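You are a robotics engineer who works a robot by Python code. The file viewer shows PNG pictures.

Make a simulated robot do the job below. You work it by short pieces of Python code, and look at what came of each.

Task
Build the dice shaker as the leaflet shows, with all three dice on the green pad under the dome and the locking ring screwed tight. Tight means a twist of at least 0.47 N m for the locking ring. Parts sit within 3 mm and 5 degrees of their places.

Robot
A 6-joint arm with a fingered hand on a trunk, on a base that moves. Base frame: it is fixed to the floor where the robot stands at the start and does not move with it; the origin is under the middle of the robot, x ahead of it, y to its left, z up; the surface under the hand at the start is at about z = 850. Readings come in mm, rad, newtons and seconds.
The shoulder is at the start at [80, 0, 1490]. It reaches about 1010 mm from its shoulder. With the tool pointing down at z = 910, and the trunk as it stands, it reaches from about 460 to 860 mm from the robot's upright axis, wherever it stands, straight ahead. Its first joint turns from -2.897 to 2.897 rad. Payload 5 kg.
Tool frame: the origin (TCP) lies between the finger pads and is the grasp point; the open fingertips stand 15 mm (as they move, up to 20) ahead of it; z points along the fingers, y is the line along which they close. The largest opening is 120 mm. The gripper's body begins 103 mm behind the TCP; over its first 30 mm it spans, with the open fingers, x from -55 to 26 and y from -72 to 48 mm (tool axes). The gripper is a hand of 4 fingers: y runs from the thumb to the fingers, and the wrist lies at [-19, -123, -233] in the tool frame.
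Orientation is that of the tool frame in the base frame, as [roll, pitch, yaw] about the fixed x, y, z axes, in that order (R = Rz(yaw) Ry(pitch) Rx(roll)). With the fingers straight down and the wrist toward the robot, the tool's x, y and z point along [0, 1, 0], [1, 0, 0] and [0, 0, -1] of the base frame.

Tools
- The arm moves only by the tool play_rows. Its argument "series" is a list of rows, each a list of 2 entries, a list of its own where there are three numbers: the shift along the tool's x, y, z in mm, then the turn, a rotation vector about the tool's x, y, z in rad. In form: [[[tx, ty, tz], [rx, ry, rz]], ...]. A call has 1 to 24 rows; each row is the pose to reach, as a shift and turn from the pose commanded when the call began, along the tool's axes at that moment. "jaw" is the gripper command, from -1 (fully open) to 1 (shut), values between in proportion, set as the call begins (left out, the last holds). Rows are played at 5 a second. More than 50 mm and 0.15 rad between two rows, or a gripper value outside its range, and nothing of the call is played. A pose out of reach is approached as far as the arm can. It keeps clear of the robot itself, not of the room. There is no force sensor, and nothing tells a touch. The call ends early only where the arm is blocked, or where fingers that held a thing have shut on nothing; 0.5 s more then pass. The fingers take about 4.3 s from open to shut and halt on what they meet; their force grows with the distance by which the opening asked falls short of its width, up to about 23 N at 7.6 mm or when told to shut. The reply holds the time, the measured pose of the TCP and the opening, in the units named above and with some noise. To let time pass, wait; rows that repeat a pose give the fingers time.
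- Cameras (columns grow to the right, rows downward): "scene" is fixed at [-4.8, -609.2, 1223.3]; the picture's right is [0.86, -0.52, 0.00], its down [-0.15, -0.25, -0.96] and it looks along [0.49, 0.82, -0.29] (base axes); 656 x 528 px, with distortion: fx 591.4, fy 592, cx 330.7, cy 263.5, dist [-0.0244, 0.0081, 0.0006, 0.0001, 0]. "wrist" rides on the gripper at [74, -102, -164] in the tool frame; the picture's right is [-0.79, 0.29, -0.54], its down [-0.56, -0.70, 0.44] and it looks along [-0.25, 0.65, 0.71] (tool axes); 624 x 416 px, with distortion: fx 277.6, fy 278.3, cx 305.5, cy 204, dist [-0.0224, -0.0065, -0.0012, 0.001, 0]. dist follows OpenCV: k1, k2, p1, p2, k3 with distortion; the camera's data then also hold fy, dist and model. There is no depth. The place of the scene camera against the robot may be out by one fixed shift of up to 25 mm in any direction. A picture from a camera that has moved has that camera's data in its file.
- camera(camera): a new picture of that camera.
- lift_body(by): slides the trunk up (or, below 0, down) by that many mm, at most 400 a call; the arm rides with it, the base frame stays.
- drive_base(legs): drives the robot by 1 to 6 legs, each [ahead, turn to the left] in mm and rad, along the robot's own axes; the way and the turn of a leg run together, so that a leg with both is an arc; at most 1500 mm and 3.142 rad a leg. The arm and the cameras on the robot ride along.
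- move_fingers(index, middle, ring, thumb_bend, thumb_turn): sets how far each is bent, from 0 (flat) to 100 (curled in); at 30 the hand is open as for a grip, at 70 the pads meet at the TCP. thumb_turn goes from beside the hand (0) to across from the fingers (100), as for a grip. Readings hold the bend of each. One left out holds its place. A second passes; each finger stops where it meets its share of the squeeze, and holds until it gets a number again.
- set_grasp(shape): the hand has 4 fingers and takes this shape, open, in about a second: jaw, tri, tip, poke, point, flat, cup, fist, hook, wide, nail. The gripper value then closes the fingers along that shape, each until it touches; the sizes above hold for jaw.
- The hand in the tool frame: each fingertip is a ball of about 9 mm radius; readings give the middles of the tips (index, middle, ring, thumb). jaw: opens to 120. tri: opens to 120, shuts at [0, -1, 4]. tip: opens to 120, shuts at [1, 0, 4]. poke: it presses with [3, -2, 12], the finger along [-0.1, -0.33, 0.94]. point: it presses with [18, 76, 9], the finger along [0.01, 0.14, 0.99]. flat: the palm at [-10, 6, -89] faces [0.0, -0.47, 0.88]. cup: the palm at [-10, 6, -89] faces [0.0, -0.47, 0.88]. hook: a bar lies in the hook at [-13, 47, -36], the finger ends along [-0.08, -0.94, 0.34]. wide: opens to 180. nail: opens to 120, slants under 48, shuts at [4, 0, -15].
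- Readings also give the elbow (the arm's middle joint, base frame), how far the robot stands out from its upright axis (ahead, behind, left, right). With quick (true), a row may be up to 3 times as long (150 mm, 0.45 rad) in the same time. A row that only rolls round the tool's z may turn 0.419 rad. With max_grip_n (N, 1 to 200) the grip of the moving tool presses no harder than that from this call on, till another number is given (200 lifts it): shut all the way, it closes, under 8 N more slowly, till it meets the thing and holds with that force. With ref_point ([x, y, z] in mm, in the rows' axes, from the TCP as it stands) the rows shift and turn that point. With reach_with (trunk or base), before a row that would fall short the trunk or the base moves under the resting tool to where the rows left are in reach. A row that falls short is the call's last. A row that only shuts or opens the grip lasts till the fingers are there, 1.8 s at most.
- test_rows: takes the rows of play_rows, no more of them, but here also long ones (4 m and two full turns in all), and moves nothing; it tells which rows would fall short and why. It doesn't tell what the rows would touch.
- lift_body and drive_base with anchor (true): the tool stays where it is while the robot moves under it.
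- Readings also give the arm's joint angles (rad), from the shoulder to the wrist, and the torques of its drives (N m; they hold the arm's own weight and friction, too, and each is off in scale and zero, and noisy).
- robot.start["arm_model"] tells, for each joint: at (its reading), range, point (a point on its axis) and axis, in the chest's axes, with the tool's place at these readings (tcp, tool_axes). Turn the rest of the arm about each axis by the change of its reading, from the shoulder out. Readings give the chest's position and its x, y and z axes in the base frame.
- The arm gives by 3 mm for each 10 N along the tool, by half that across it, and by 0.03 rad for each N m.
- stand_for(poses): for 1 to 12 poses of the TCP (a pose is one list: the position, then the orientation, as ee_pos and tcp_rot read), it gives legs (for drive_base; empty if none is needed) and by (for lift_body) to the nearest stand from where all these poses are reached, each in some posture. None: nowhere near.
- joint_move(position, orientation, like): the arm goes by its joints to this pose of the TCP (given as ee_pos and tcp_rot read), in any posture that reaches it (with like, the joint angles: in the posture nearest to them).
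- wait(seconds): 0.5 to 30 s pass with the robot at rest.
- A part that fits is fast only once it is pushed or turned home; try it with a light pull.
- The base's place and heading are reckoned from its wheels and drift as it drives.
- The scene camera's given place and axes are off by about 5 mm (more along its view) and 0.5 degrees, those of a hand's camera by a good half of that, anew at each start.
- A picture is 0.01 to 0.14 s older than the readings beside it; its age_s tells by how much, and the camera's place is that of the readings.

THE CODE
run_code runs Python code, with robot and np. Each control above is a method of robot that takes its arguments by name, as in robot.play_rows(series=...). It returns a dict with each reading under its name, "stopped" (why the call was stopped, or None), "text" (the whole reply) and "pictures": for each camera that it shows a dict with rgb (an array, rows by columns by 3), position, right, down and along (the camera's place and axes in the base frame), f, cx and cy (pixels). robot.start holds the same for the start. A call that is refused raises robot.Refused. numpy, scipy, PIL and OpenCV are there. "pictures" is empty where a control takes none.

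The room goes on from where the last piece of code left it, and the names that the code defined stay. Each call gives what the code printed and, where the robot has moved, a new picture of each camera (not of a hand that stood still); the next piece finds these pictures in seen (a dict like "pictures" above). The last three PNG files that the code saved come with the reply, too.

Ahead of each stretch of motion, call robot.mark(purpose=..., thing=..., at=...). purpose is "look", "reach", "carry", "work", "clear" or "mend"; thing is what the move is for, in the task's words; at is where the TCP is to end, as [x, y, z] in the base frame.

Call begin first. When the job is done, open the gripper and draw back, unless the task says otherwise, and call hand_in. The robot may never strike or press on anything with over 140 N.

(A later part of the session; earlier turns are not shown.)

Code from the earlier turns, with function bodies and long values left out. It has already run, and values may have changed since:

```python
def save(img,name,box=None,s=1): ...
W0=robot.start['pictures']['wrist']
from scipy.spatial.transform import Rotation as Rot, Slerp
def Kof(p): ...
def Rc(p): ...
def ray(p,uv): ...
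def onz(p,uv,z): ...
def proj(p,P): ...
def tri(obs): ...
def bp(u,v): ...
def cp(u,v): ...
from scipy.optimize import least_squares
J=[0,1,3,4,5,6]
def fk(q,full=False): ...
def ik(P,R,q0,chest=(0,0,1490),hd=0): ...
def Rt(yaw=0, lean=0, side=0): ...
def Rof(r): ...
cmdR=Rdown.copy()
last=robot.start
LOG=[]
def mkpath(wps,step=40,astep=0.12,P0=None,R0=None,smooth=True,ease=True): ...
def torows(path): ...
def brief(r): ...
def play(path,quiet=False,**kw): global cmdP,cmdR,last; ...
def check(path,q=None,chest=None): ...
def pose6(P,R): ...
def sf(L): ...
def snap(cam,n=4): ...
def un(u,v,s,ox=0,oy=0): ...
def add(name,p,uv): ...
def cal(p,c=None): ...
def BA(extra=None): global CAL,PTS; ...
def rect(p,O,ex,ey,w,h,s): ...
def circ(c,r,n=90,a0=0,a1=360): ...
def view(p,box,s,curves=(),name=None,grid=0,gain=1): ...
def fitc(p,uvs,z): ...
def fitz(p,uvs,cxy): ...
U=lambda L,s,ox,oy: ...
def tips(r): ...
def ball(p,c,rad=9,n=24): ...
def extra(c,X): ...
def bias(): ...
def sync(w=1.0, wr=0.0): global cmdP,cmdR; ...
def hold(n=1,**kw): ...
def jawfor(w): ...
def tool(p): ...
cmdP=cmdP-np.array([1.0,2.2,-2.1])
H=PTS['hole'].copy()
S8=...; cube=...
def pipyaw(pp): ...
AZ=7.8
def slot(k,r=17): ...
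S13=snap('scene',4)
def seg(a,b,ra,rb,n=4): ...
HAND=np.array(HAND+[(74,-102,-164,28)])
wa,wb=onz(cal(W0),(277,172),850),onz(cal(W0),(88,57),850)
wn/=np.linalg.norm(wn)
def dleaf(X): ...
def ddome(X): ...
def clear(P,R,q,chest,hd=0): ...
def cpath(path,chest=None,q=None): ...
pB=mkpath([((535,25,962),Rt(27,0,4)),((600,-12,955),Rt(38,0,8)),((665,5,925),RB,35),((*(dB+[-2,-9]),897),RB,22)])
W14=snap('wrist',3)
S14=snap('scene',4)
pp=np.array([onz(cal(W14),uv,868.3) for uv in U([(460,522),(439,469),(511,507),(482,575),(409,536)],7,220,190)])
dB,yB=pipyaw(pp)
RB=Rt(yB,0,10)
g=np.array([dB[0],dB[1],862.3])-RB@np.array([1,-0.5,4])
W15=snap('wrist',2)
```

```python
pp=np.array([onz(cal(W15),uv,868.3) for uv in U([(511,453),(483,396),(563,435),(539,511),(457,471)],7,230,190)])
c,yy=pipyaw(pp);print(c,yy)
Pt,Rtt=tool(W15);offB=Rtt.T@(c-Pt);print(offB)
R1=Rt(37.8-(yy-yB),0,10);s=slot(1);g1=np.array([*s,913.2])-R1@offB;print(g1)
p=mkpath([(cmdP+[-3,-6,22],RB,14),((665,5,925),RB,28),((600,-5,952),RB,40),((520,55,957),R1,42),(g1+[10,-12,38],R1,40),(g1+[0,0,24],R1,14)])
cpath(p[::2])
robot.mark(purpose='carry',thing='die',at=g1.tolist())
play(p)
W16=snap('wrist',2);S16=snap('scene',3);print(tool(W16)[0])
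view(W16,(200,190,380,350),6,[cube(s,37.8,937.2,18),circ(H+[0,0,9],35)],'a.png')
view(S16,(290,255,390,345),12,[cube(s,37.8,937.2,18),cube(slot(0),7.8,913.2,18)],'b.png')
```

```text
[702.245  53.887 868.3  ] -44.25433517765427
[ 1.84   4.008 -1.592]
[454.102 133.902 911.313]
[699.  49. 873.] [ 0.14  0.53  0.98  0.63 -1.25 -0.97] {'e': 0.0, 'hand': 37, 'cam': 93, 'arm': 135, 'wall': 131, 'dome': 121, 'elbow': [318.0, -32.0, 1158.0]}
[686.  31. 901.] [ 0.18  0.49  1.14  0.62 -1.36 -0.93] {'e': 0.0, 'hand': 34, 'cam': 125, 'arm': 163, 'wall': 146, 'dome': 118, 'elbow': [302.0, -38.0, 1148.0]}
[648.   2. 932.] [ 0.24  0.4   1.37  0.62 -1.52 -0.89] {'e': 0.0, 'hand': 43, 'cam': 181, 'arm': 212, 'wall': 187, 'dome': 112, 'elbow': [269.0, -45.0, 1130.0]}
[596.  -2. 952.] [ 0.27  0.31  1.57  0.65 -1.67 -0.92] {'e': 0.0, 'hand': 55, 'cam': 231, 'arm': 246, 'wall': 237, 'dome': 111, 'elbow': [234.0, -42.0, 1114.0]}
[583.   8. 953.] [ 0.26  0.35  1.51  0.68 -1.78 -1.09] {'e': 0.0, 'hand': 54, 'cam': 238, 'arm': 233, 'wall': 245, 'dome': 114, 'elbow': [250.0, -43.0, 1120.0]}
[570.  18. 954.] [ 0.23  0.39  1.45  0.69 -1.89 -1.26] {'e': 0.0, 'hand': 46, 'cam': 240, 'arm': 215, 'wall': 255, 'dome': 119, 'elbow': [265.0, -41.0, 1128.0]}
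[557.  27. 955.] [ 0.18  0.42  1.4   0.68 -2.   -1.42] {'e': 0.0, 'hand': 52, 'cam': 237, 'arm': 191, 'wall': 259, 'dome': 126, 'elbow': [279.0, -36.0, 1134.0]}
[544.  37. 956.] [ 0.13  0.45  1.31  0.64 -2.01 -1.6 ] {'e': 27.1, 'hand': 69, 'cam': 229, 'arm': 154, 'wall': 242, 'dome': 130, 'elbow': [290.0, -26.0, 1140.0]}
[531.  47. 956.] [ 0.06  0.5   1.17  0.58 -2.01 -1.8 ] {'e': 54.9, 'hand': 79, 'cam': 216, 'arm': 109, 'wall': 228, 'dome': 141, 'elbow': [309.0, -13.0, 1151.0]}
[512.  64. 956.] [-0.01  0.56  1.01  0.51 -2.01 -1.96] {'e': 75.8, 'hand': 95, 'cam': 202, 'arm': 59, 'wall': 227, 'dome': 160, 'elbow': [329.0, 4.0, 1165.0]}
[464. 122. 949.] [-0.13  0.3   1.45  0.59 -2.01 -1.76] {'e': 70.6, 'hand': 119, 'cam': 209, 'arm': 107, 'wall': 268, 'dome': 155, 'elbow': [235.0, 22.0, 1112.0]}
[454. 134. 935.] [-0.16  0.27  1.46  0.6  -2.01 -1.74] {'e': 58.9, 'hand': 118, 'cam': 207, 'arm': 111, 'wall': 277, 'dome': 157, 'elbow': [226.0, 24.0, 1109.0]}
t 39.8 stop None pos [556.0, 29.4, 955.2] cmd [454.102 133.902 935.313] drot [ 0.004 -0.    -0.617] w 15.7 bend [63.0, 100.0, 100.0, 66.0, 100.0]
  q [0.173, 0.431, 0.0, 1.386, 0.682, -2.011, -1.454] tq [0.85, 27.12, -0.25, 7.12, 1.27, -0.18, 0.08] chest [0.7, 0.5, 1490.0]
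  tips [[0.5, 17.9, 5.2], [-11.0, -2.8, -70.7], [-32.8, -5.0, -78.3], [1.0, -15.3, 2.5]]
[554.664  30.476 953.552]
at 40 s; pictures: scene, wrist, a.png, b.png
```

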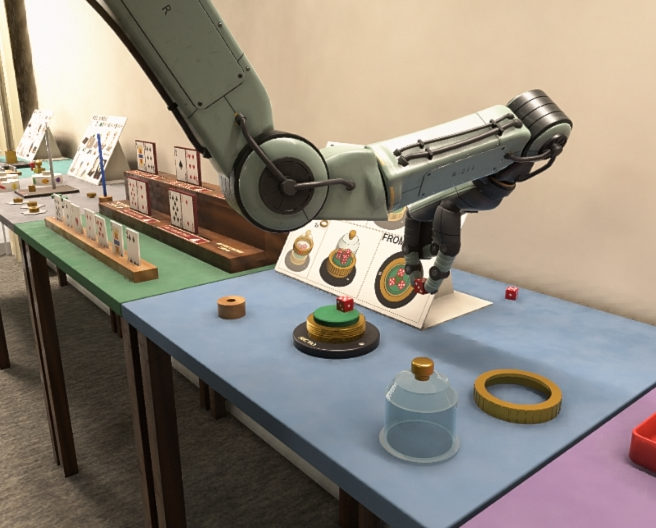

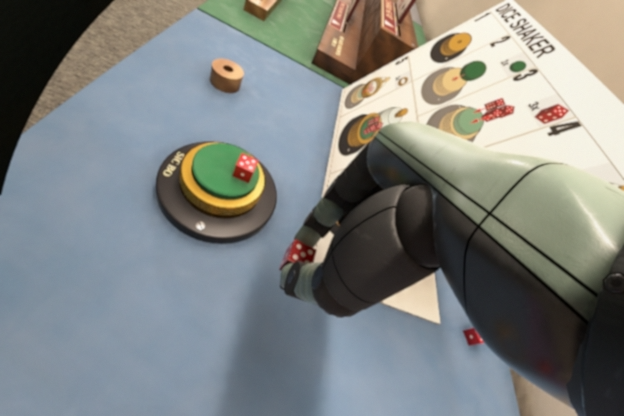

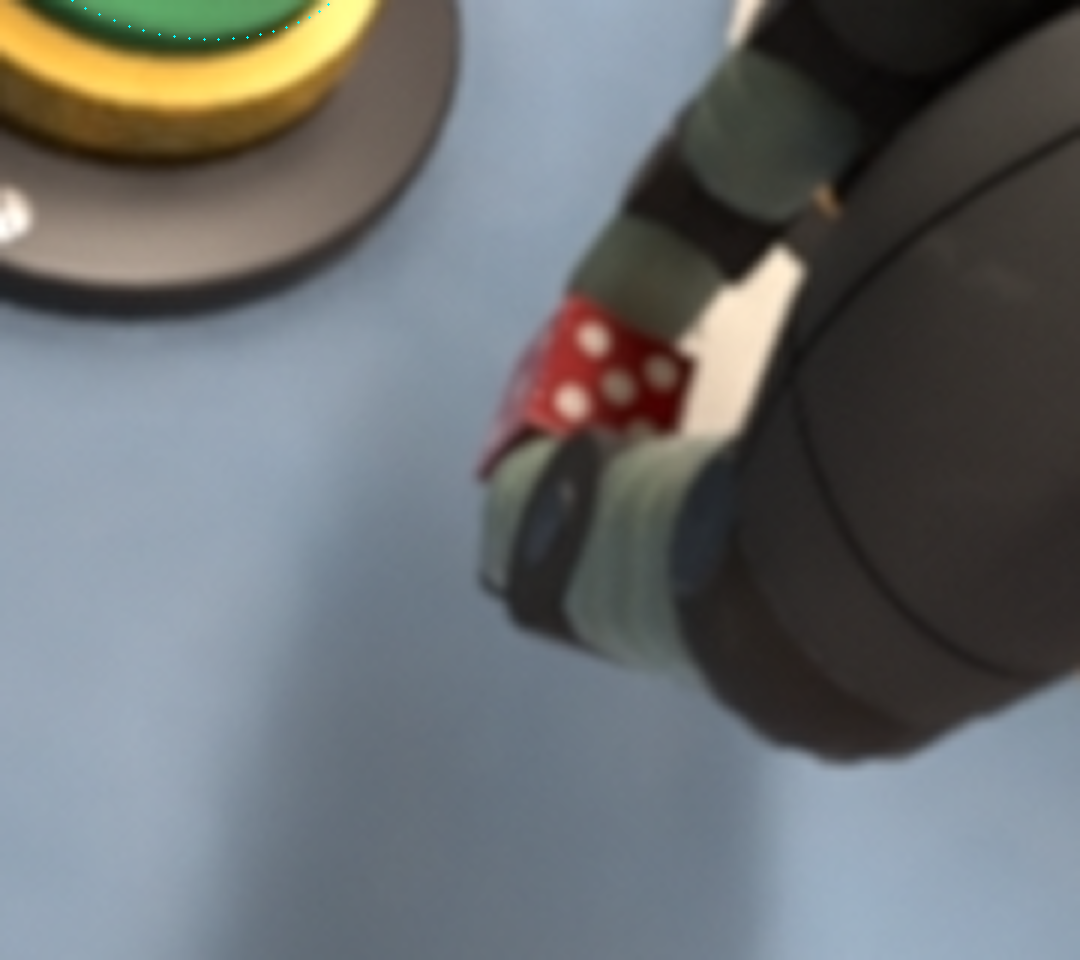

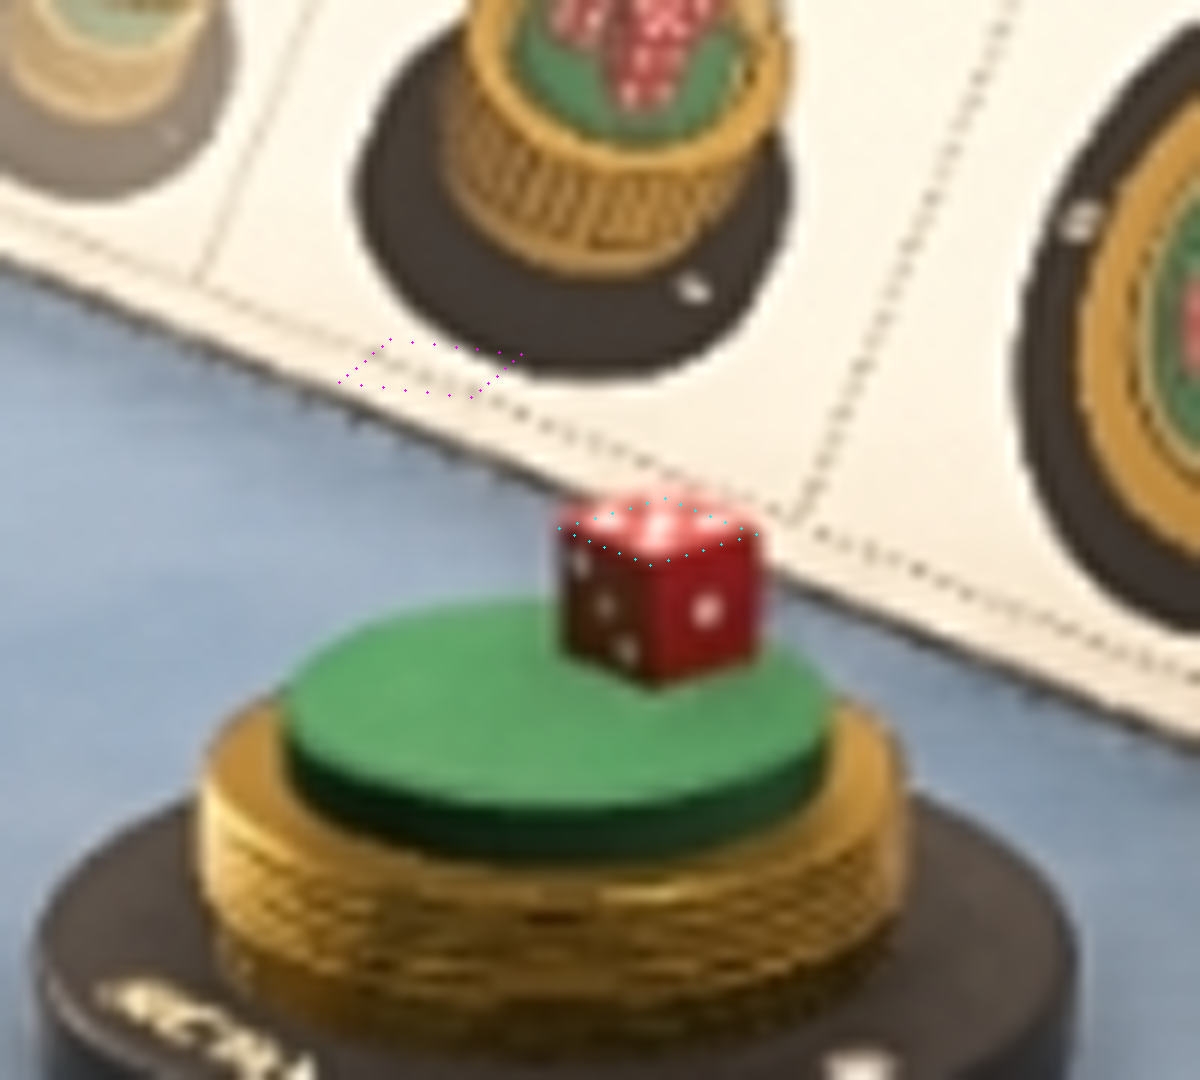

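```python
print(last['text'])
print(robot.test_rows(series=[[[0,0,0],[0,0,0]]])['text'])
print(tips(last).round(1))
for i,(P,R) in enumerate(p):
    if 10<i<16: print(i+1,P,(P+np.array(last['fingertips'])@R.T).round(1).tolist(),Rot.from_matrix(Rof(last)@R.T).as_rotvec())
```

```text
t: 39.8
ee_pos: [556.0, 29.4, 955.2]
tcp_rot: [3.138, -0.173, -3.136]
grip_width: 15.7
shape: tip
bend: [63.0, 100.0, 100.0, 66.0, 100.0]
fingertips: [[0.5, 17.9, 5.2], [-11.0, -2.8, -70.7], [-32.8, -5.0, -78.3], [1.0, -15.3, 2.5]]
joint angles: [0.173, 0.431, 0.0, 1.386, 0.682, -2.011, -1.454]
joint torques: [0.85, 27.12, -0.25, 7.12, 1.27, -0.18, 0.08]
elbow: [284.0, -33.3, 1134.3]
out of reach, approached as far as the arm can: row 14 (row 14: joint 5 at its end (1 is at the shoulder); short by 5.0 mm and 0.07 rad)
joints allow a turn about the tool's z of: [2.793, 0.0]
trunk travel left (down, up): [-769.0, 71.0]
robot x, y, heading: [0.9, -0.7, 0.001]
stands out: [661.0, 296.0, 338.0, 338.0]
chest position: [0.7, 0.5, 1490.0]
chest axes: [[1.0, 0.0, 0.0], [0.0, 1.0, 0.0002], [0.0, -0.0002, 1.0]]
every row is in reach
fingertips at the last pose, as now bent (base frame): [[554.0, 48.0, 950.0], [578.0, 27.0, 1022.0], [601.0, 25.0, 1026.0], [555.0, 15.0, 952.0]]
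[[ 554.5   47.3  950.2]
 [ 579.    26.5 1022.9]
 [ 601.8   24.4 1026.7]
 [ 554.7   14.1  952.9]]
12 [563.374  22.469 954.289] [[564.7, 40.4, 949.3], [585.8, 16.2, 1022.0], [608.0, 10.5, 1025.7], [559.6, 7.6, 952.0]] [ 0.003 -0.002  0.159]
13 [556.89   27.332 954.694] [[556.2, 45.3, 949.7], [579.9, 23.7, 1022.4], [602.6, 20.6, 1026.1], [554.9, 12.1, 952.4]] [ 0.004 -0.002  0.043]
14 [550.406  32.196 955.1  ] [[547.6, 49.9, 950.1], [573.7, 31.2, 1022.8], [596.6, 30.8, 1026.5], [550.2, 16.8, 952.8]] [ 0.004 -0.001 -0.073]
15 [543.922  37.059 955.505] [[539.1, 54.4, 950.5], [567.1, 38.8, 1023.2], [589.9, 41.0, 1026.9], [545.5, 21.8, 953.2]] [ 0.004 -0.001 -0.189]
16 [537.437  41.922 955.91 ] [[530.6, 58.5, 950.9], [560.3, 46.3, 1023.6], [582.7, 51.2, 1027.3], [540.8, 26.9, 953.6]] [ 0.004 -0.001 -0.305]
at 40 s; pictures: scene, wrist
```

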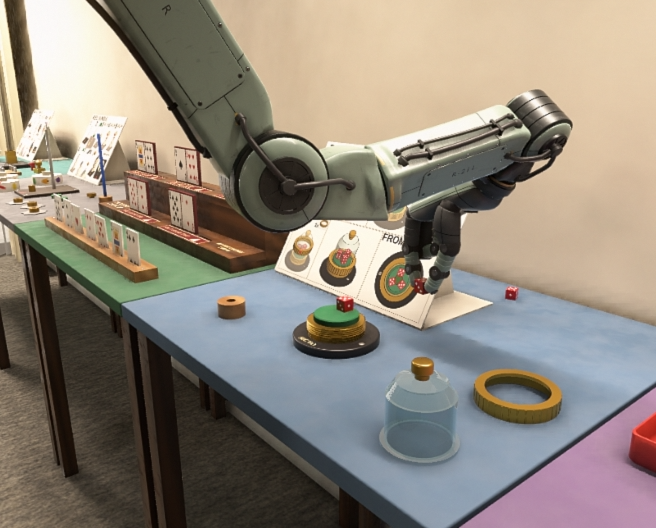

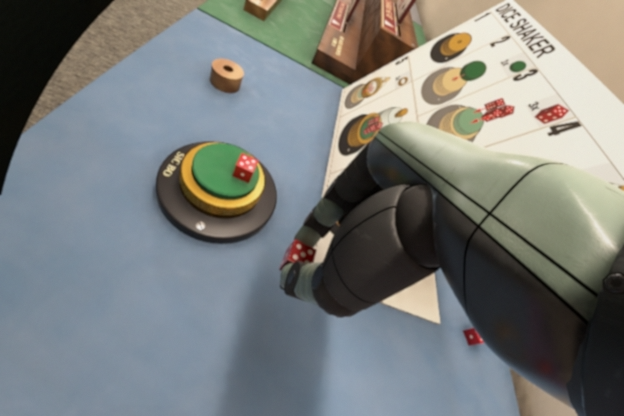

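```python
import re,ast
def truecmd(n=14):
    rng=np.random.default_rng(1);D=[]
    for i in range(n):
        t=rng.normal(size=3)*(600 if i%2 else 30);w=rng.normal(size=3);w*=rng.uniform(0,3)/np.linalg.norm(w)
        tx=robot.test_rows(series=[[t.tolist(),w.tolist()]])['text']
        m=re.search(r'\(base frame\): (\[\[.*\]\])',tx)
        if m: D.append((t,Rot.from_rotvec(w).as_matrix(),np.array(ast.literal_eval(m.group(1)))))
    R0=Rof(last)
    def f(x):
        R=Rot.from_rotvec(x[3:6]).as_matrix()@R0;F=x[6:].reshape(4,3)
        return np.concatenate([(x[:3]+(t+F@W.T)@R.T-Y).ravel() for t,W,Y in D])
    r=least_squares(f,np.r_[last['ee_pos'],0,0,0,np.ravel(last['fingertips'])])
    print('truecmd',r.x[:6],'rms',r.fun.std().round(2),len(D),r.x[6:].reshape(4,3).round(1).tolist())
    return r.x[:3],Rot.from_rotvec(r.x[3:6]).as_matrix()@R0
cmdP,cmdR=truecmd()
def play(path,quiet=False,test=True,**kw):
    global cmdP,cmdR,last
    for i in range(0,len(path),24):
        seg_=path[i:i+24];rows=torows(seg_)
        if test and len(seg_)>1:
            t=robot.test_rows(series=rows)['text']
            if 'every row is in reach' not in t: raise RuntimeError(t)
        r=robot.play_rows(series=rows,**kw);last=r;LOG.append(r)
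        cmdP,cmdR=seg_[-1][0].copy(),seg_[-1][1].copy()
        if r['stopped'] or 'out of reach' in r['text']:
            print('STOPPED',r['text']);cmdP,cmdR=truecmd();raise RuntimeError('stopped')
    if not quiet: brief(r)
    return r
R1=Rt(37.8-((yy-yB+45)%90-45),0,10);s=slot(1);g1=np.array([*s,913.2])-R1@offB;print(g1)
p=mkpath([((500,75,957),Rt(52,0,10),42),(g1+[10,-12,38],R1,40),(g1+[0,0,24],R1,14)],astep=0.14)
cpath(p);
```

```text
truecmd [555.584  29.873 955.021  -0.003  -0.001   0.   ] rms 0.29 14 [[1.0, 17.9, 5.1], [-10.8, -3.0, -69.9], [-33.0, -5.1, -78.0], [0.2, -15.0, 3.0]]
[448.157 132.679 911.313]
[550.  34. 955.] [ 0.18  0.39  1.45  0.69 -1.99 -1.39] {'e': 0.0, 'hand': 56, 'cam': 238, 'arm': 192, 'wall': 268, 'dome': 124, 'elbow': [269.0, -33.0, 1129.0]}
[539.  43. 956.] [ 0.18  0.32  1.55  0.7  -1.94 -1.26] {'e': 0.0, 'hand': 61, 'cam': 246, 'arm': 205, 'wall': 283, 'dome': 120, 'elbow': [244.0, -29.0, 1116.0]}
[529.  52. 956.] [ 0.18  0.25  1.65  0.7  -1.89 -1.14] {'e': 0.0, 'hand': 67, 'cam': 255, 'arm': 219, 'wall': 292, 'dome': 121, 'elbow': [219.0, -24.0, 1106.0]}
[518.  60. 956.] [ 0.17  0.19  1.75  0.69 -1.83 -1.02] {'e': 0.0, 'hand': 73, 'cam': 264, 'arm': 233, 'wall': 302, 'dome': 126, 'elbow': [192.0, -19.0, 1097.0]}
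[507.  69. 957.] [ 0.16  0.12  1.84  0.67 -1.76 -0.9 ] {'e': 0.0, 'hand': 81, 'cam': 274, 'arm': 247, 'wall': 314, 'dome': 134, 'elbow': [165.0, -13.0, 1090.0]}
[494.  82. 956.] [ 0.13  0.04  1.93  0.62 -1.69 -0.77] {'e': 0.0, 'hand': 90, 'cam': 286, 'arm': 262, 'wall': 328, 'dome': 146, 'elbow': [134.0, -7.0, 1085.0]}
[475. 103. 952.] [ 0.07 -0.06  2.03  0.56 -1.59 -0.63] {'e': 0.0, 'hand': 103, 'cam': 301, 'arm': 278, 'wall': 348, 'dome': 165, 'elbow': [97.0, -1.0, 1081.0]}
[457. 122. 948.] [-0.   -0.14  2.1   0.48 -1.49 -0.48] {'e': 0.0, 'hand': 115, 'cam': 313, 'arm': 294, 'wall': 367, 'dome': 180, 'elbow': [63.0, 1.0, 1082.0]}
[451. 129. 940.] [-0.03 -0.16  2.09  0.47 -1.45 -0.48] {'e': 0.0, 'hand': 115, 'cam': 313, 'arm': 293, 'wall': 372, 'dome': 179, 'elbow': [55.0, -0.0, 1082.0]}
[448. 133. 935.] [-0.04 -0.17  2.09  0.47 -1.44 -0.47] {'e': 0.0, 'hand': 115, 'cam': 313, 'arm': 292, 'wall': 375, 'dome': 179, 'elbow': [51.0, -1.0, 1082.0]}
at 40 s; pictures: scene, wrist
```

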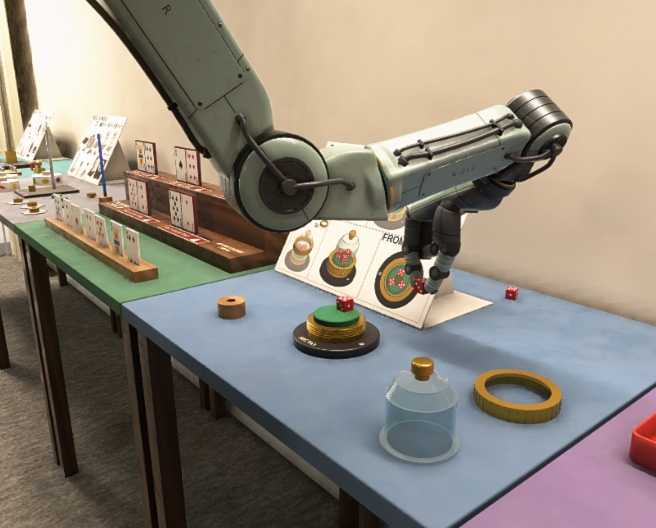

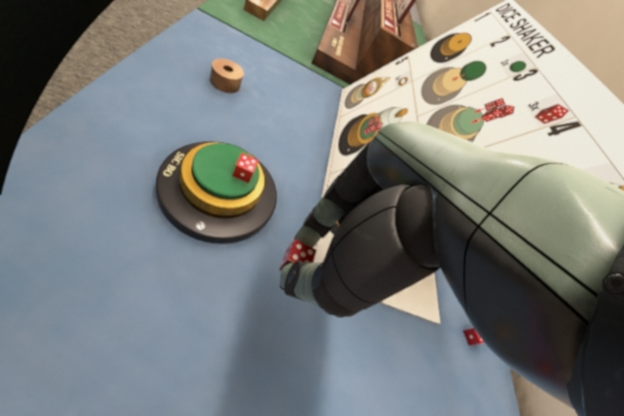

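```python
robot.mark(purpose='mend',thing='die',at=(g1+[0,0,24]).tolist())
play(p)
W17=snap('wrist',2);S17=snap('scene',3);print(tool(W17)[0])
view(W17,(200,190,380,350),6,[cube(s,37.8,937.2,18),circ(H+[0,0,9],35)],'a.png')
view(S17,(290,255,390,345),12,[cube(s,37.8,937.2,18,all=True),cube(slot(0),7.8,913.2,18)],'b.png')
```

```text
t 42.3 stop None pos [446.6, 133.7, 934.8] cmd [448.157 132.679 935.313] drot [ 0.001 -0.001 -0.004] w 15.8 bend [63.0, 100.0, 100.0, 66.0, 100.0]
  q [-0.047, -0.169, 0.0, 2.086, 0.464, -1.429, -0.466] tq [0.79, 10.19, -0.33, 8.19, 1.01, 0.91, -0.01] chest [-0.3, -0.3, 1490.0]
  tips [[0.5, 17.9, 5.2], [-11.0, -2.8, -70.7], [-32.8, -5.0, -78.3], [1.0, -15.3, 2.5]]
[447.055 133.331 934.782]
at 42 s; pictures: scene, wrist, a.png, b.png
```

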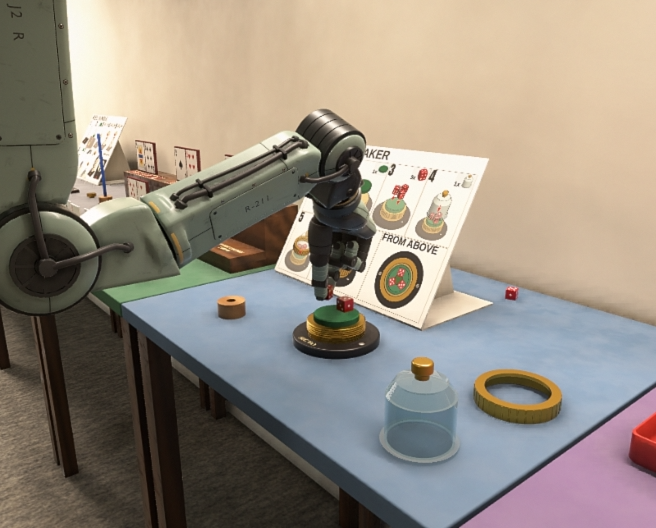

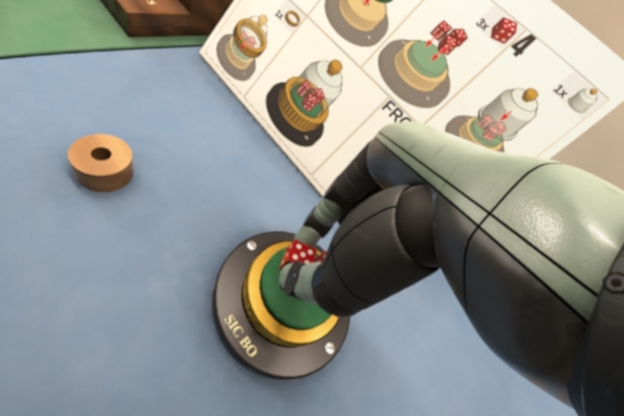

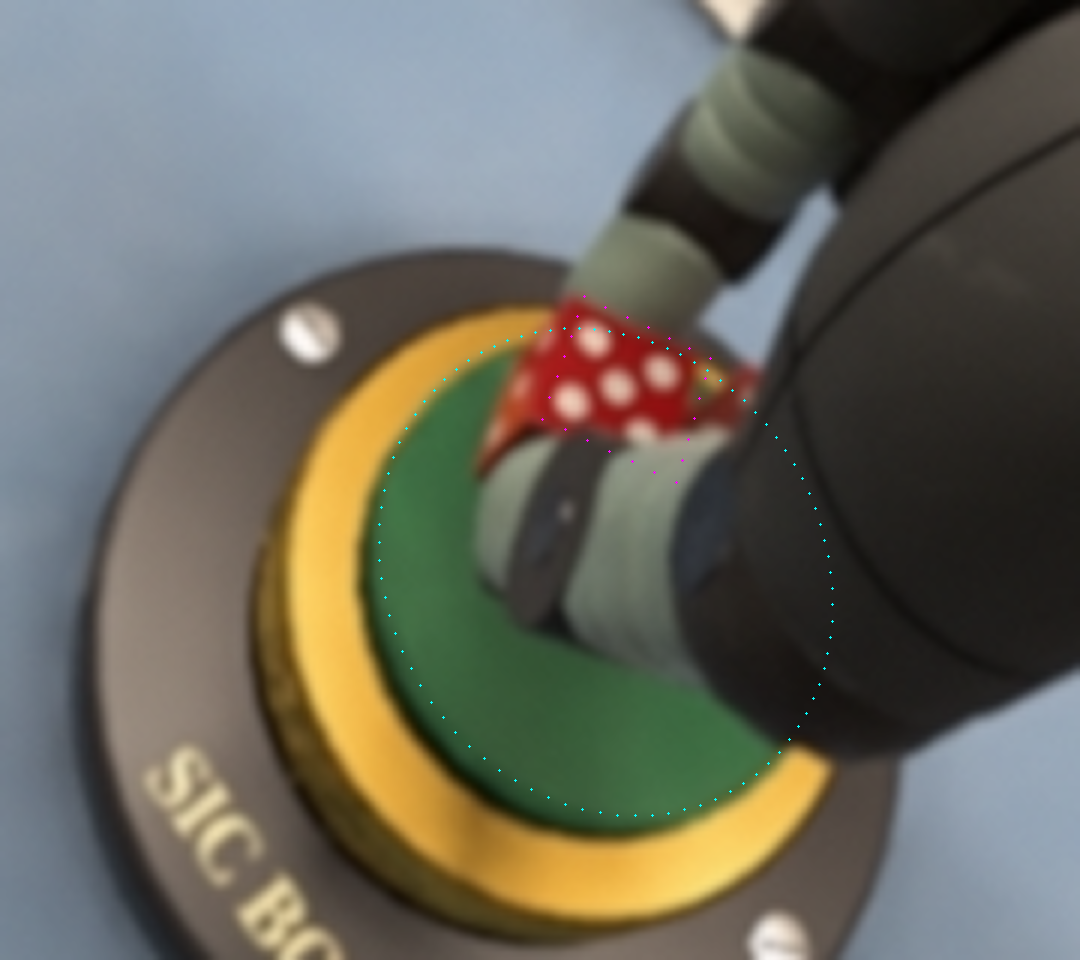

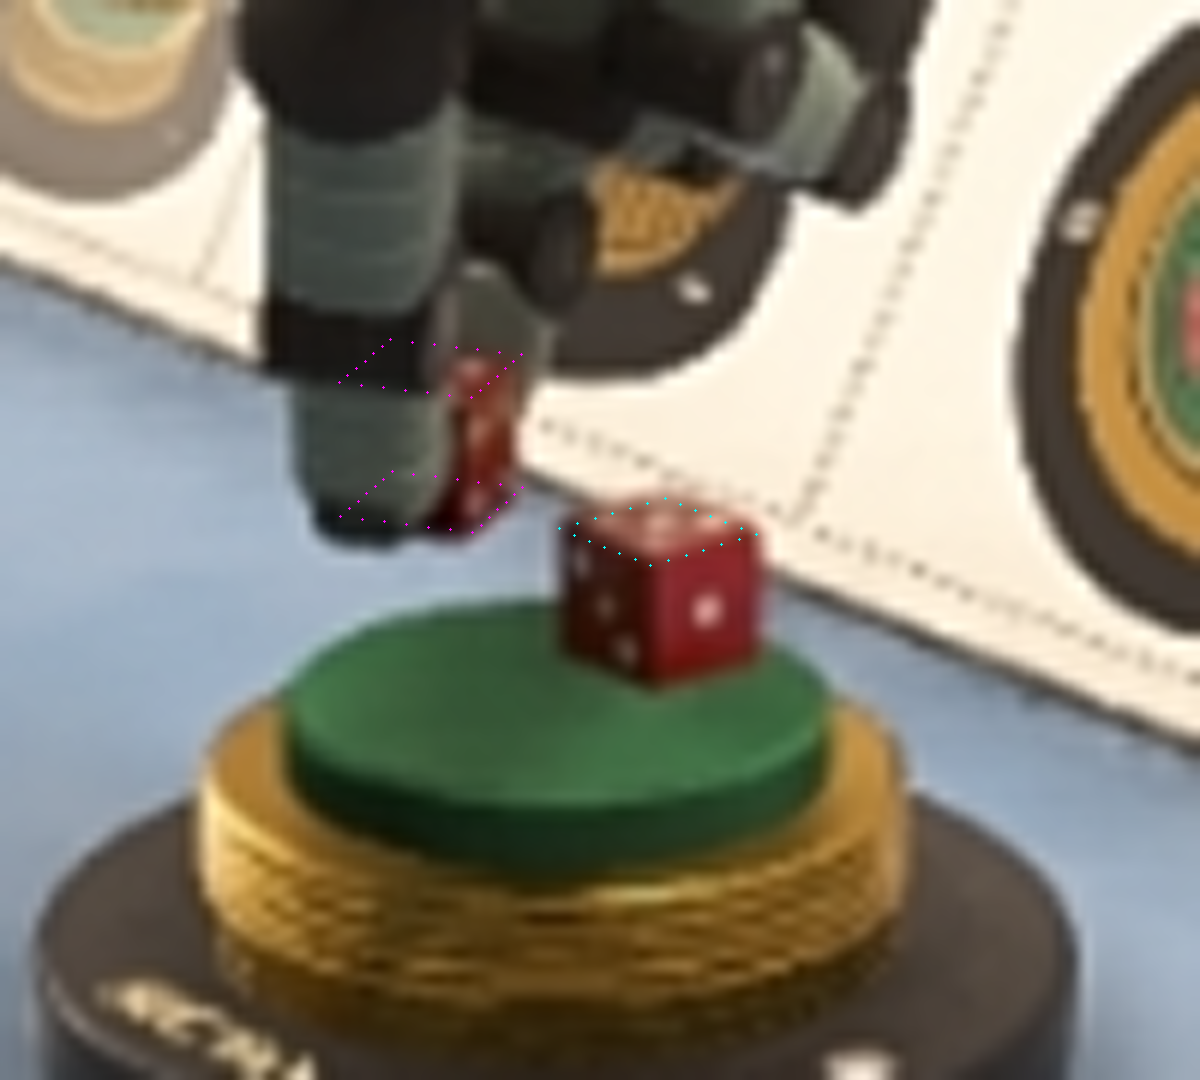

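```python
robot.mark(purpose='carry',thing='die',at=g1.tolist())
play(mkpath([(g1+[0.7,-0.3,0.4],R1)],step=7),quiet=True)
robot.mark(purpose='clear',thing='die',at=(g1+[15,-25,45]).tolist())
hold(1,jaw=jawfor(33),quiet=True)
play(mkpath([(g1+[1,-1,26],R1,14),(g1+[15,-25,48],Rt(34,0,10),28)]))
W18=snap('wrist',2);S18=snap('scene',3)
view(W18,(150,190,330,370),6,[cube(slot(1),37.8,913,18),cube(slot(0),AZ,913,18),circ(H+[0,0,9],35)],'a.png')
dC=np.array([834.7,106.7])
for yaw in (30,38):
  for lean in (0,8,15):
    for side in (15,22,28):
      for cz in (1330,):
        R=Rt(yaw,0,0)@Rot.from_euler('y',side,degrees=True).as_matrix()@Rot.from_euler('x',-lean,degrees=True).as_matrix()
        g=np.array([*dC,862.])-R@np.array([1,0,4.])
        q,d=clear(g,R,np.array([0,.8,0,1.2,.5,-1.2,-.5]),np.array([0,0,cz]));d['e']=float(d['e']);print(yaw,lean,side,cz,q[J].round(2),d,(R@[-19,-123,-233]).round(0))
view(W16,(450,315,500,360),14,[cube(dC,30,868.5,18,all=True)],'b.png')
```

```text
t 46.7 stop None pos [463.9, 105.4, 959.0] cmd [463.157 107.679 959.313] drot [-0.003 -0.001  0.002] w 33.9 bend [58.0, 93.0, 95.0, 59.0, 100.0]
  q [0.033, -0.122, 0.0, 2.115, 0.482, -1.524, -0.476] tq [-0.36, 10.91, -0.52, 8.82, 1.06, 0.88, 0.09] chest [0.2, -1.5, 1489.8]
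  tips [[0.5, 25.2, 4.9], [-10.4, -4.3, -56.1], [-32.8, -7.7, -66.4], [-0.3, -27.3, 3.7]]
30 0 15 1330 [ 0.04  0.93  0.67  0.57 -1.18 -0.58] {'e': 0.0, 'hand': 71, 'cam': 3, 'arm': 64, 'wall': -6, 'dome': 128, 'elbow': [428.0, -13.0, 1117.0]} [ -67. -130.  220.]
30 0 22 1330 [ 0.07  1.06  0.35  0.71 -1.11 -0.69] {'e': 0.0, 'hand': 97, 'cam': 21, 'arm': 84, 'wall': -9, 'dome': 163, 'elbow': [453.0, -26.0, 1165.0]} [ -54. -152.  209.]
30 0 28 1330 [ 0.09  1.12  0.21  0.81 -1.09 -0.75] {'e': 10.7, 'hand': 116, 'cam': 39, 'arm': 98, 'wall': -12, 'dome': 174, 'elbow': [461.0, -35.0, 1186.0]} [ -43. -171.  197.]
30 8 15 1330 [ 0.06  0.8   0.87  0.64 -1.13 -0.59] {'e': 0.0, 'hand': 72, 'cam': -3, 'arm': 75, 'wall': 3, 'dome': 88, 'elbow': [397.0, -18.0, 1073.0]} [ -97. -141.  201.]
30 8 22 1330 [ 0.09  0.86  0.72  0.76 -1.13 -0.62] {'e': 0.0, 'hand': 93, 'cam': 16, 'arm': 91, 'wall': 2, 'dome': 97, 'elbow': [412.0, -29.0, 1094.0]} [ -85. -162.  191.]
30 8 28 1330 [ 0.11  0.94  0.52  0.87 -1.11 -0.69] {'e': 0.0, 'hand': 110, 'cam': 34, 'arm': 104, 'wall': 0, 'dome': 114, 'elbow': [430.0, -38.0, 1122.0]} [ -75. -178.  180.]
30 15 15 1330 [ 0.07  0.71  0.98  0.72 -1.06 -0.62] {'e': 0.0, 'hand': 71, 'cam': -4, 'arm': 82, 'wall': 9, 'dome': 62, 'elbow': [373.0, -21.0, 1046.0]} [-121. -149.  182.]
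30 15 22 1330 [ 0.1   0.75  0.86  0.83 -1.07 -0.64] {'e': 0.0, 'hand': 90, 'cam': 14, 'arm': 96, 'wall': 7, 'dome': 65, 'elbow': [386.0, -30.0, 1060.0]} [-110. -167.  172.]
30 15 28 1330 [ 0.12  0.81  0.73  0.93 -1.08 -0.67] {'e': 0.0, 'hand': 106, 'cam': 30, 'arm': 108, 'wall': 5, 'dome': 71, 'elbow': [398.0, -38.0, 1076.0]} [-101. -183.  162.]
38 0 15 1330 [ 0.05  1.09  0.33  0.66 -1.12 -0.83] {'e': 0.0, 'hand': 85, 'cam': 14, 'arm': 71, 'wall': -12, 'dome': 178, 'elbow': [458.0, -18.0, 1176.0]} [ -48. -138.  220.]
38 0 22 1330 [ 0.07  1.13  0.21  0.75 -1.12 -0.86] {'e': 14.8, 'hand': 110, 'cam': 34, 'arm': 87, 'wall': -17, 'dome': 186, 'elbow': [464.0, -28.0, 1193.0]} [ -32. -158.  209.]
38 0 28 1330 [ 0.09  1.12  0.21  0.81 -1.16 -0.84] {'e': 28.4, 'hand': 130, 'cam': 53, 'arm': 99, 'wall': -21, 'dome': 178, 'elbow': [462.0, -35.0, 1189.0]} [ -19. -175.  197.]
38 8 15 1330 [ 0.07  0.89  0.68  0.73 -1.16 -0.78] {'e': 0.0, 'hand': 88, 'cam': 14, 'arm': 84, 'wall': -1, 'dome': 112, 'elbow': [421.0, -24.0, 1105.0]} [ -76. -153.  201.]
38 8 22 1330 [ 0.1   1.05  0.31  0.87 -1.1  -0.91] {'e': 0.0, 'hand': 108, 'cam': 33, 'arm': 100, 'wall': -6, 'dome': 153, 'elbow': [451.0, -36.0, 1163.0]} [ -61. -172.  191.]
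38 8 28 1330 [ 0.11  1.09  0.21  0.94 -1.1  -0.93] {'e': 12.4, 'hand': 126, 'cam': 50, 'arm': 110, 'wall': -10, 'dome': 159, 'elbow': [457.0, -43.0, 1177.0]} [ -49. -187.  180.]
38 15 15 1330 [ 0.09  0.8   0.81  0.82 -1.11 -0.81] {'e': 0.0, 'hand': 89, 'cam': 17, 'arm': 93, 'wall': 5, 'dome': 78, 'elbow': [397.0, -29.0, 1073.0]} [ -99. -164.  182.]
38 15 22 1330 [ 0.11  0.88  0.62  0.93 -1.12 -0.85] {'e': 0.0, 'hand': 107, 'cam': 34, 'arm': 106, 'wall': 2, 'dome': 94, 'elbow': [416.0, -39.0, 1101.0]} [ -86. -181.  172.]
38 15 28 1330 [ 0.13  1.06  0.21  1.07 -1.06 -1.02] {'e': 0.2, 'hand': 123, 'cam': 49, 'arm': 118, 'wall': 0, 'dome': 140, 'elbow': [451.0, -50.0, 1165.0]} [ -75. -195.  162.]
at 47 s; pictures: scene, wrist, a.png, b.png
```

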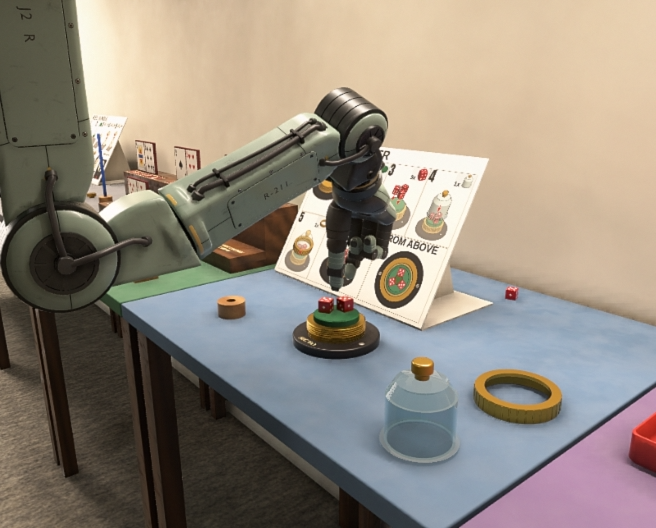

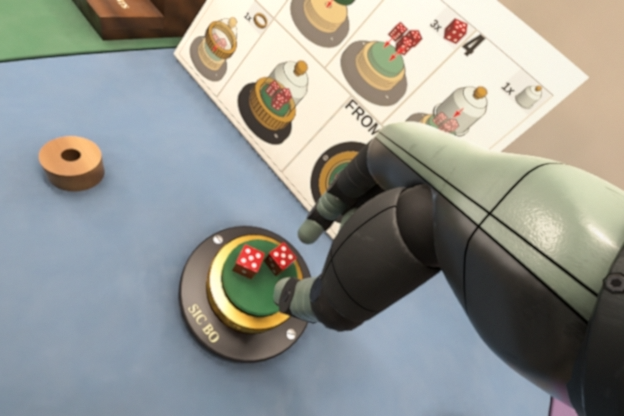

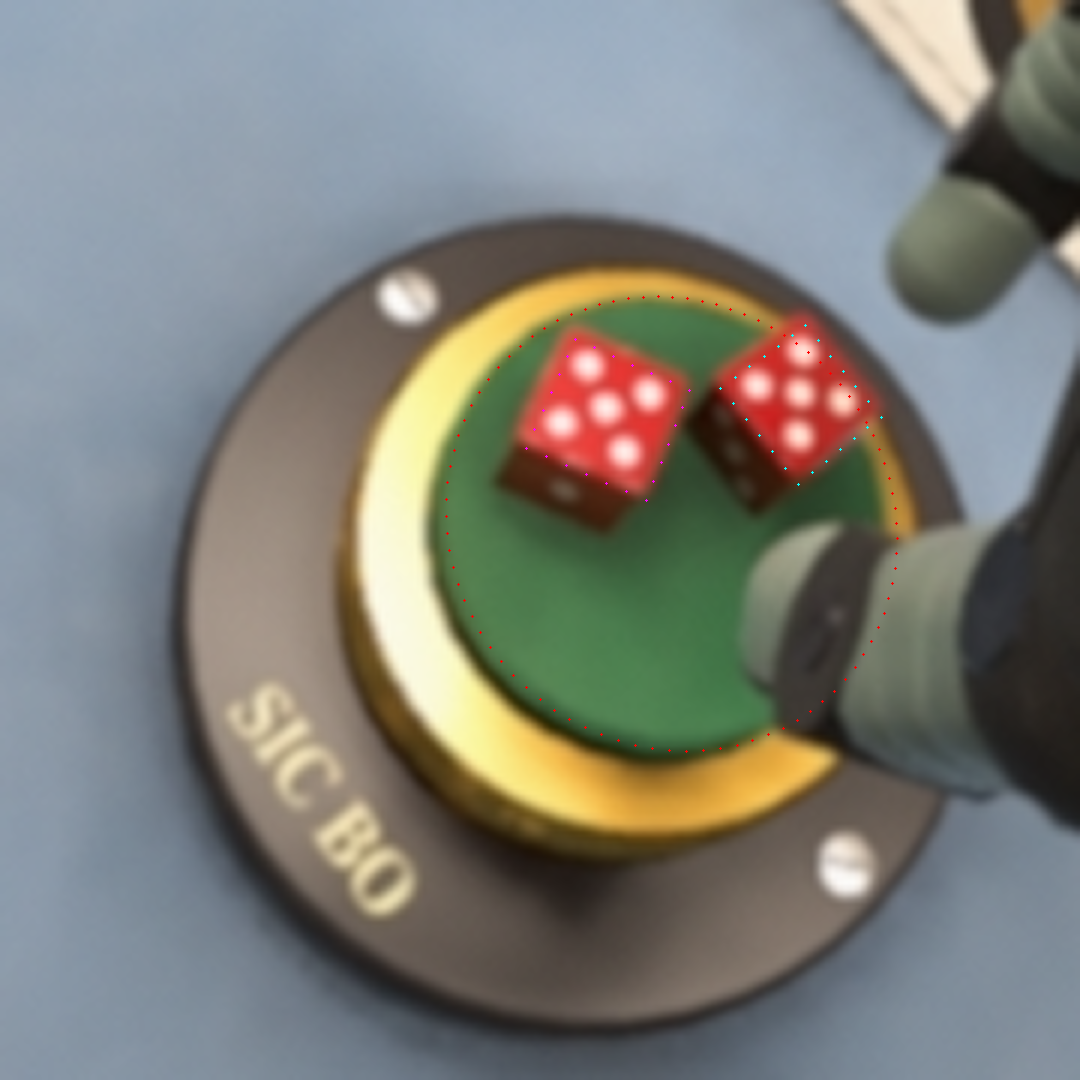

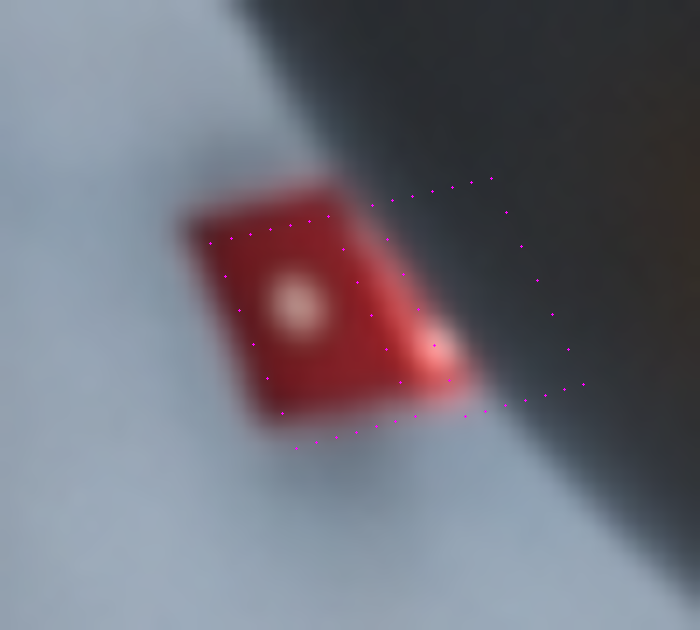

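```python
for p_,uvs in [(S13,U([(420,228),(800,340),(1290,482)],10,410,245)+[(655,330.5)]),(W0,U([(270,175),(550,345),(825,515)],3,0,0)),(W14,[(326,99),(360,146)]),(W15,[(329,78),(373,131)]),(W16,[(511,375),(516,410)])]:
    print([(onz(cal(p_),uv,850)[:2].round(0).tolist(),round((onz(cal(p_),uv,850)-wa)@wn,1)) for uv in uvs])
for yaw in (110,120):
  for lean in (0,8):
    for side in (-25,-32,-40):
      for cz in (1400,1330,1260):
        R=Rt(yaw,0,0)@Rot.from_euler('y',side,degrees=True).as_matrix()@Rot.from_euler('x',-lean,degrees=True).as_matrix()
        g=np.array([*dC,862.])-R@np.array([1,0,4.])
        q,d=clear(g,R,np.array([0,.8,0,1.2,.5,-1.2,-1.5]),np.array([0,0,cz]));d['e']=float(d['e']);print(yaw,lean,side,cz,q[J].round(2),d)
r8=[r for r in LOG if r['t']==20.2][0]
view(S8,(110,180,230,310),9,[np.concatenate([ball(S8,r8['ee_pos']+Rof(r8)@h[:3],h[3],16) for h in HAND[:-1]])],'a.png',gain=1.4)
view(S13,(0,0,330,200),4,name='b.png')
```

```text
[([877.0, 312.0], np.float64(0.9)), ([888.0, 212.0], np.float64(0.2)), ([902.0, 99.0], np.float64(0.7)), ([912.0, -125.0], np.float64(-15.2))]
[([885.0, 237.0], np.float64(0.0)), ([908.0, 40.0], np.float64(0.3)), ([934.0, -195.0], np.float64(-2.2))]
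[([880.0, 279.0], np.float64(-0.2)), ([888.0, 184.0], np.float64(-3.0))]
[([878.0, 291.0], np.float64(-0.3)), ([893.0, 187.0], np.float64(2.6))]
[([901.0, 84.0], np.float64(-1.8)), ([901.0, 44.0], np.float64(-6.4))]
110 0 -25 1400 [ 0.05  1.06  0.21  0.8  -1.22 -2.37] {'e': 28.1, 'hand': 82, 'cam': 112, 'arm': 73, 'wall': 40, 'dome': 211, 'elbow': [453.0, -17.0, 1234.0]}
110 0 -25 1330 [ 0.05  1.15  0.21  0.78 -1.32 -2.3 ] {'e': 8.1, 'hand': 82, 'cam': 112, 'arm': 74, 'wall': 40, 'dome': 195, 'elbow': [466.0, -19.0, 1198.0]}
110 0 -25 1260 [ 0.05  1.1   0.52  0.76 -1.53 -2.12] {'e': 0.0, 'hand': 82, 'cam': 112, 'arm': 71, 'wall': 40, 'dome': 124, 'elbow': [459.0, -19.0, 1109.0]}
110 0 -32 1400 [ 0.06  1.03  0.21  0.88 -1.18 -2.5 ] {'e': 14.6, 'hand': 76, 'cam': 114, 'arm': 83, 'wall': 47, 'dome': 197, 'elbow': [449.0, -23.0, 1225.0]}
110 0 -32 1330 [ 0.07  0.98  0.51  0.83 -1.38 -2.29] {'e': 0.0, 'hand': 76, 'cam': 114, 'arm': 82, 'wall': 47, 'dome': 140, 'elbow': [440.0, -24.0, 1137.0]}
110 0 -32 1260 [ 0.07  0.96  0.78  0.81 -1.54 -2.12] {'e': 0.0, 'hand': 76, 'cam': 114, 'arm': 78, 'wall': 47, 'dome': 75, 'elbow': [434.0, -23.0, 1057.0]}
110 0 -40 1400 [ 0.08  1.    0.21  0.99 -1.14 -2.66] {'e': 2.1, 'hand': 71, 'cam': 117, 'arm': 93, 'wall': 49, 'dome': 178, 'elbow': [443.0, -30.0, 1214.0]}
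110 0 -40 1330 [ 0.08  0.84  0.75  0.89 -1.37 -2.33] {'e': 0.0, 'hand': 71, 'cam': 117, 'arm': 89, 'wall': 49, 'dome': 94, 'elbow': [409.0, -27.0, 1089.0]}
110 0 -40 1260 [ 0.08  0.85  0.95  0.87 -1.5  -2.18] {'e': 0.0, 'hand': 71, 'cam': 117, 'arm': 87, 'wall': 49, 'dome': 43, 'elbow': [409.0, -27.0, 1020.0]}
110 8 -25 1400 [ 0.08  1.05  0.21  0.89 -1.29 -2.43] {'e': 47.6, 'hand': 97, 'cam': 138, 'arm': 93, 'wall': 39, 'dome': 199, 'elbow': [451.0, -29.0, 1230.0]}
110 8 -25 1330 [ 0.08  1.13  0.21  0.88 -1.39 -2.36] {'e': 27.1, 'hand': 97, 'cam': 138, 'arm': 94, 'wall': 39, 'dome': 183, 'elbow': [464.0, -32.0, 1192.0]}
110 8 -25 1260 [ 0.09  1.22  0.21  0.88 -1.48 -2.29] {'e': 11.4, 'hand': 97, 'cam': 138, 'arm': 93, 'wall': 39, 'dome': 162, 'elbow': [474.0, -34.0, 1157.0]}
110 8 -32 1400 [ 0.09  1.02  0.21  0.96 -1.26 -2.55] {'e': 35.8, 'hand': 91, 'cam': 139, 'arm': 100, 'wall': 45, 'dome': 186, 'elbow': [446.0, -34.0, 1222.0]}
110 8 -32 1330 [ 0.1   1.11  0.21  0.95 -1.36 -2.48] {'e': 14.1, 'hand': 91, 'cam': 139, 'arm': 102, 'wall': 45, 'dome': 171, 'elbow': [460.0, -37.0, 1184.0]}
110 8 -32 1260 [ 0.1   1.11  0.41  0.93 -1.51 -2.31] {'e': 0.0, 'hand': 91, 'cam': 139, 'arm': 99, 'wall': 45, 'dome': 120, 'elbow': [460.0, -38.0, 1114.0]}
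110 8 -40 1400 [ 0.11  1.    0.21  1.05 -1.23 -2.7 ] {'e': 24.9, 'hand': 87, 'cam': 142, 'arm': 108, 'wall': 46, 'dome': 169, 'elbow': [440.0, -40.0, 1211.0]}
110 8 -40 1330 [ 0.12  1.08  0.21  1.03 -1.33 -2.62] {'e': 1.7, 'hand': 87, 'cam': 142, 'arm': 110, 'wall': 46, 'dome': 154, 'elbow': [455.0, -44.0, 1173.0]}
110 8 -40 1260 [ 0.12  0.95  0.69  0.99 -1.52 -2.32] {'e': 0.0, 'hand': 87, 'cam': 142, 'arm': 105, 'wall': 46, 'dome': 63, 'elbow': [431.0, -41.0, 1055.0]}
120 0 -25 1400 [ 0.05  1.07  0.21  0.77 -1.3  -2.49] {'e': 45.9, 'hand': 94, 'cam': 137, 'arm': 75, 'wall': 40, 'dome': 215, 'elbow': [455.0, -17.0, 1238.0]}
120 0 -25 1330 [ 0.05  1.15  0.21  0.76 -1.41 -2.43] {'e': 26.6, 'hand': 94, 'cam': 137, 'arm': 75, 'wall': 40, 'dome': 198, 'elbow': [467.0, -20.0, 1201.0]}
120 0 -25 1260 [ 0.05  1.24  0.21  0.76 -1.51 -2.36] {'e': 12.0, 'hand': 94, 'cam': 137, 'arm': 75, 'wall': 40, 'dome': 177, 'elbow': [477.0, -21.0, 1166.0]}
120 0 -32 1400 [ 0.07  1.05  0.21  0.85 -1.27 -2.61] {'e': 34.1, 'hand': 90, 'cam': 140, 'arm': 87, 'wall': 44, 'dome': 201, 'elbow': [451.0, -25.0, 1229.0]}
120 0 -32 1330 [ 0.07  1.13  0.21  0.84 -1.38 -2.54] {'e': 13.5, 'hand': 90, 'cam': 140, 'arm': 87, 'wall': 44, 'dome': 185, 'elbow': [464.0, -28.0, 1193.0]}
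120 0 -32 1260 [ 0.07  1.14  0.38  0.83 -1.53 -2.4 ] {'e': 0.0, 'hand': 90, 'cam': 140, 'arm': 85, 'wall': 44, 'dome': 136, 'elbow': [465.0, -29.0, 1127.0]}
120 0 -40 1400 [ 0.09  1.02  0.21  0.96 -1.24 -2.75] {'e': 23.5, 'hand': 86, 'cam': 145, 'arm': 99, 'wall': 44, 'dome': 182, 'elbow': [445.0, -33.0, 1218.0]}
120 0 -40 1330 [ 0.1   1.1   0.21  0.94 -1.34 -2.68] {'e': 1.3, 'hand': 86, 'cam': 145, 'arm': 100, 'wall': 44, 'dome': 168, 'elbow': [459.0, -37.0, 1181.0]}
120 0 -40 1260 [ 0.1   0.98  0.68  0.91 -1.56 -2.4 ] {'e': 0.0, 'hand': 86, 'cam': 145, 'arm': 96, 'wall': 44, 'dome': 75, 'elbow': [437.0, -35.0, 1065.0]}
120 8 -25 1400 [ 0.07  1.06  0.21  0.85 -1.38 -2.53] {'e': 67.8, 'hand': 99, 'cam': 162, 'arm': 92, 'wall': 20, 'dome': 206, 'elbow': [453.0, -28.0, 1235.0]}
120 8 -25 1330 [ 0.08  1.14  0.21  0.84 -1.48 -2.47] {'e': 48.2, 'hand': 99, 'cam': 162, 'arm': 92, 'wall': 20, 'dome': 188, 'elbow': [465.0, -30.0, 1196.0]}
120 8 -25 1260 [ 0.08  1.23  0.21  0.85 -1.57 -2.4 ] {'e': 33.0, 'hand': 99, 'cam': 162, 'arm': 91, 'wall': 20, 'dome': 166, 'elbow': [475.0, -32.0, 1160.0]}
120 8 -32 1400 [ 0.09  1.04  0.21  0.92 -1.36 -2.64] {'e': 57.4, 'hand': 95, 'cam': 165, 'arm': 101, 'wall': 42, 'dome': 193, 'elbow': [449.0, -34.0, 1227.0]}
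120 8 -32 1330 [ 0.1   1.12  0.21  0.91 -1.45 -2.58] {'e': 36.7, 'hand': 95, 'cam': 165, 'arm': 102, 'wall': 42, 'dome': 177, 'elbow': [462.0, -37.0, 1189.0]}
120 8 -32 1260 [ 0.1   1.21  0.21  0.91 -1.54 -2.5 ] {'e': 20.5, 'hand': 95, 'cam': 165, 'arm': 101, 'wall': 42, 'dome': 155, 'elbow': [473.0, -39.0, 1153.0]}
120 8 -40 1400 [ 0.11  1.01  0.21  1.   -1.34 -2.78] {'e': 48.2, 'hand': 92, 'cam': 170, 'arm': 111, 'wall': 42, 'dome': 177, 'elbow': [443.0, -41.0, 1217.0]}
120 8 -40 1330 [ 0.12  1.1   0.21  1.   -1.43 -2.71] {'e': 26.0, 'hand': 92, 'cam': 170, 'arm': 112, 'wall': 42, 'dome': 160, 'elbow': [457.0, -45.0, 1179.0]}
120 8 -40 1260 [ 0.12  1.18  0.21  0.99 -1.52 -2.63] {'e': 8.4, 'hand': 92, 'cam': 170, 'arm': 112, 'wall': 42, 'dome': 140, 'elbow': [469.0, -47.0, 1143.0]}
at 47 s; pictures: a.png, b.png
```

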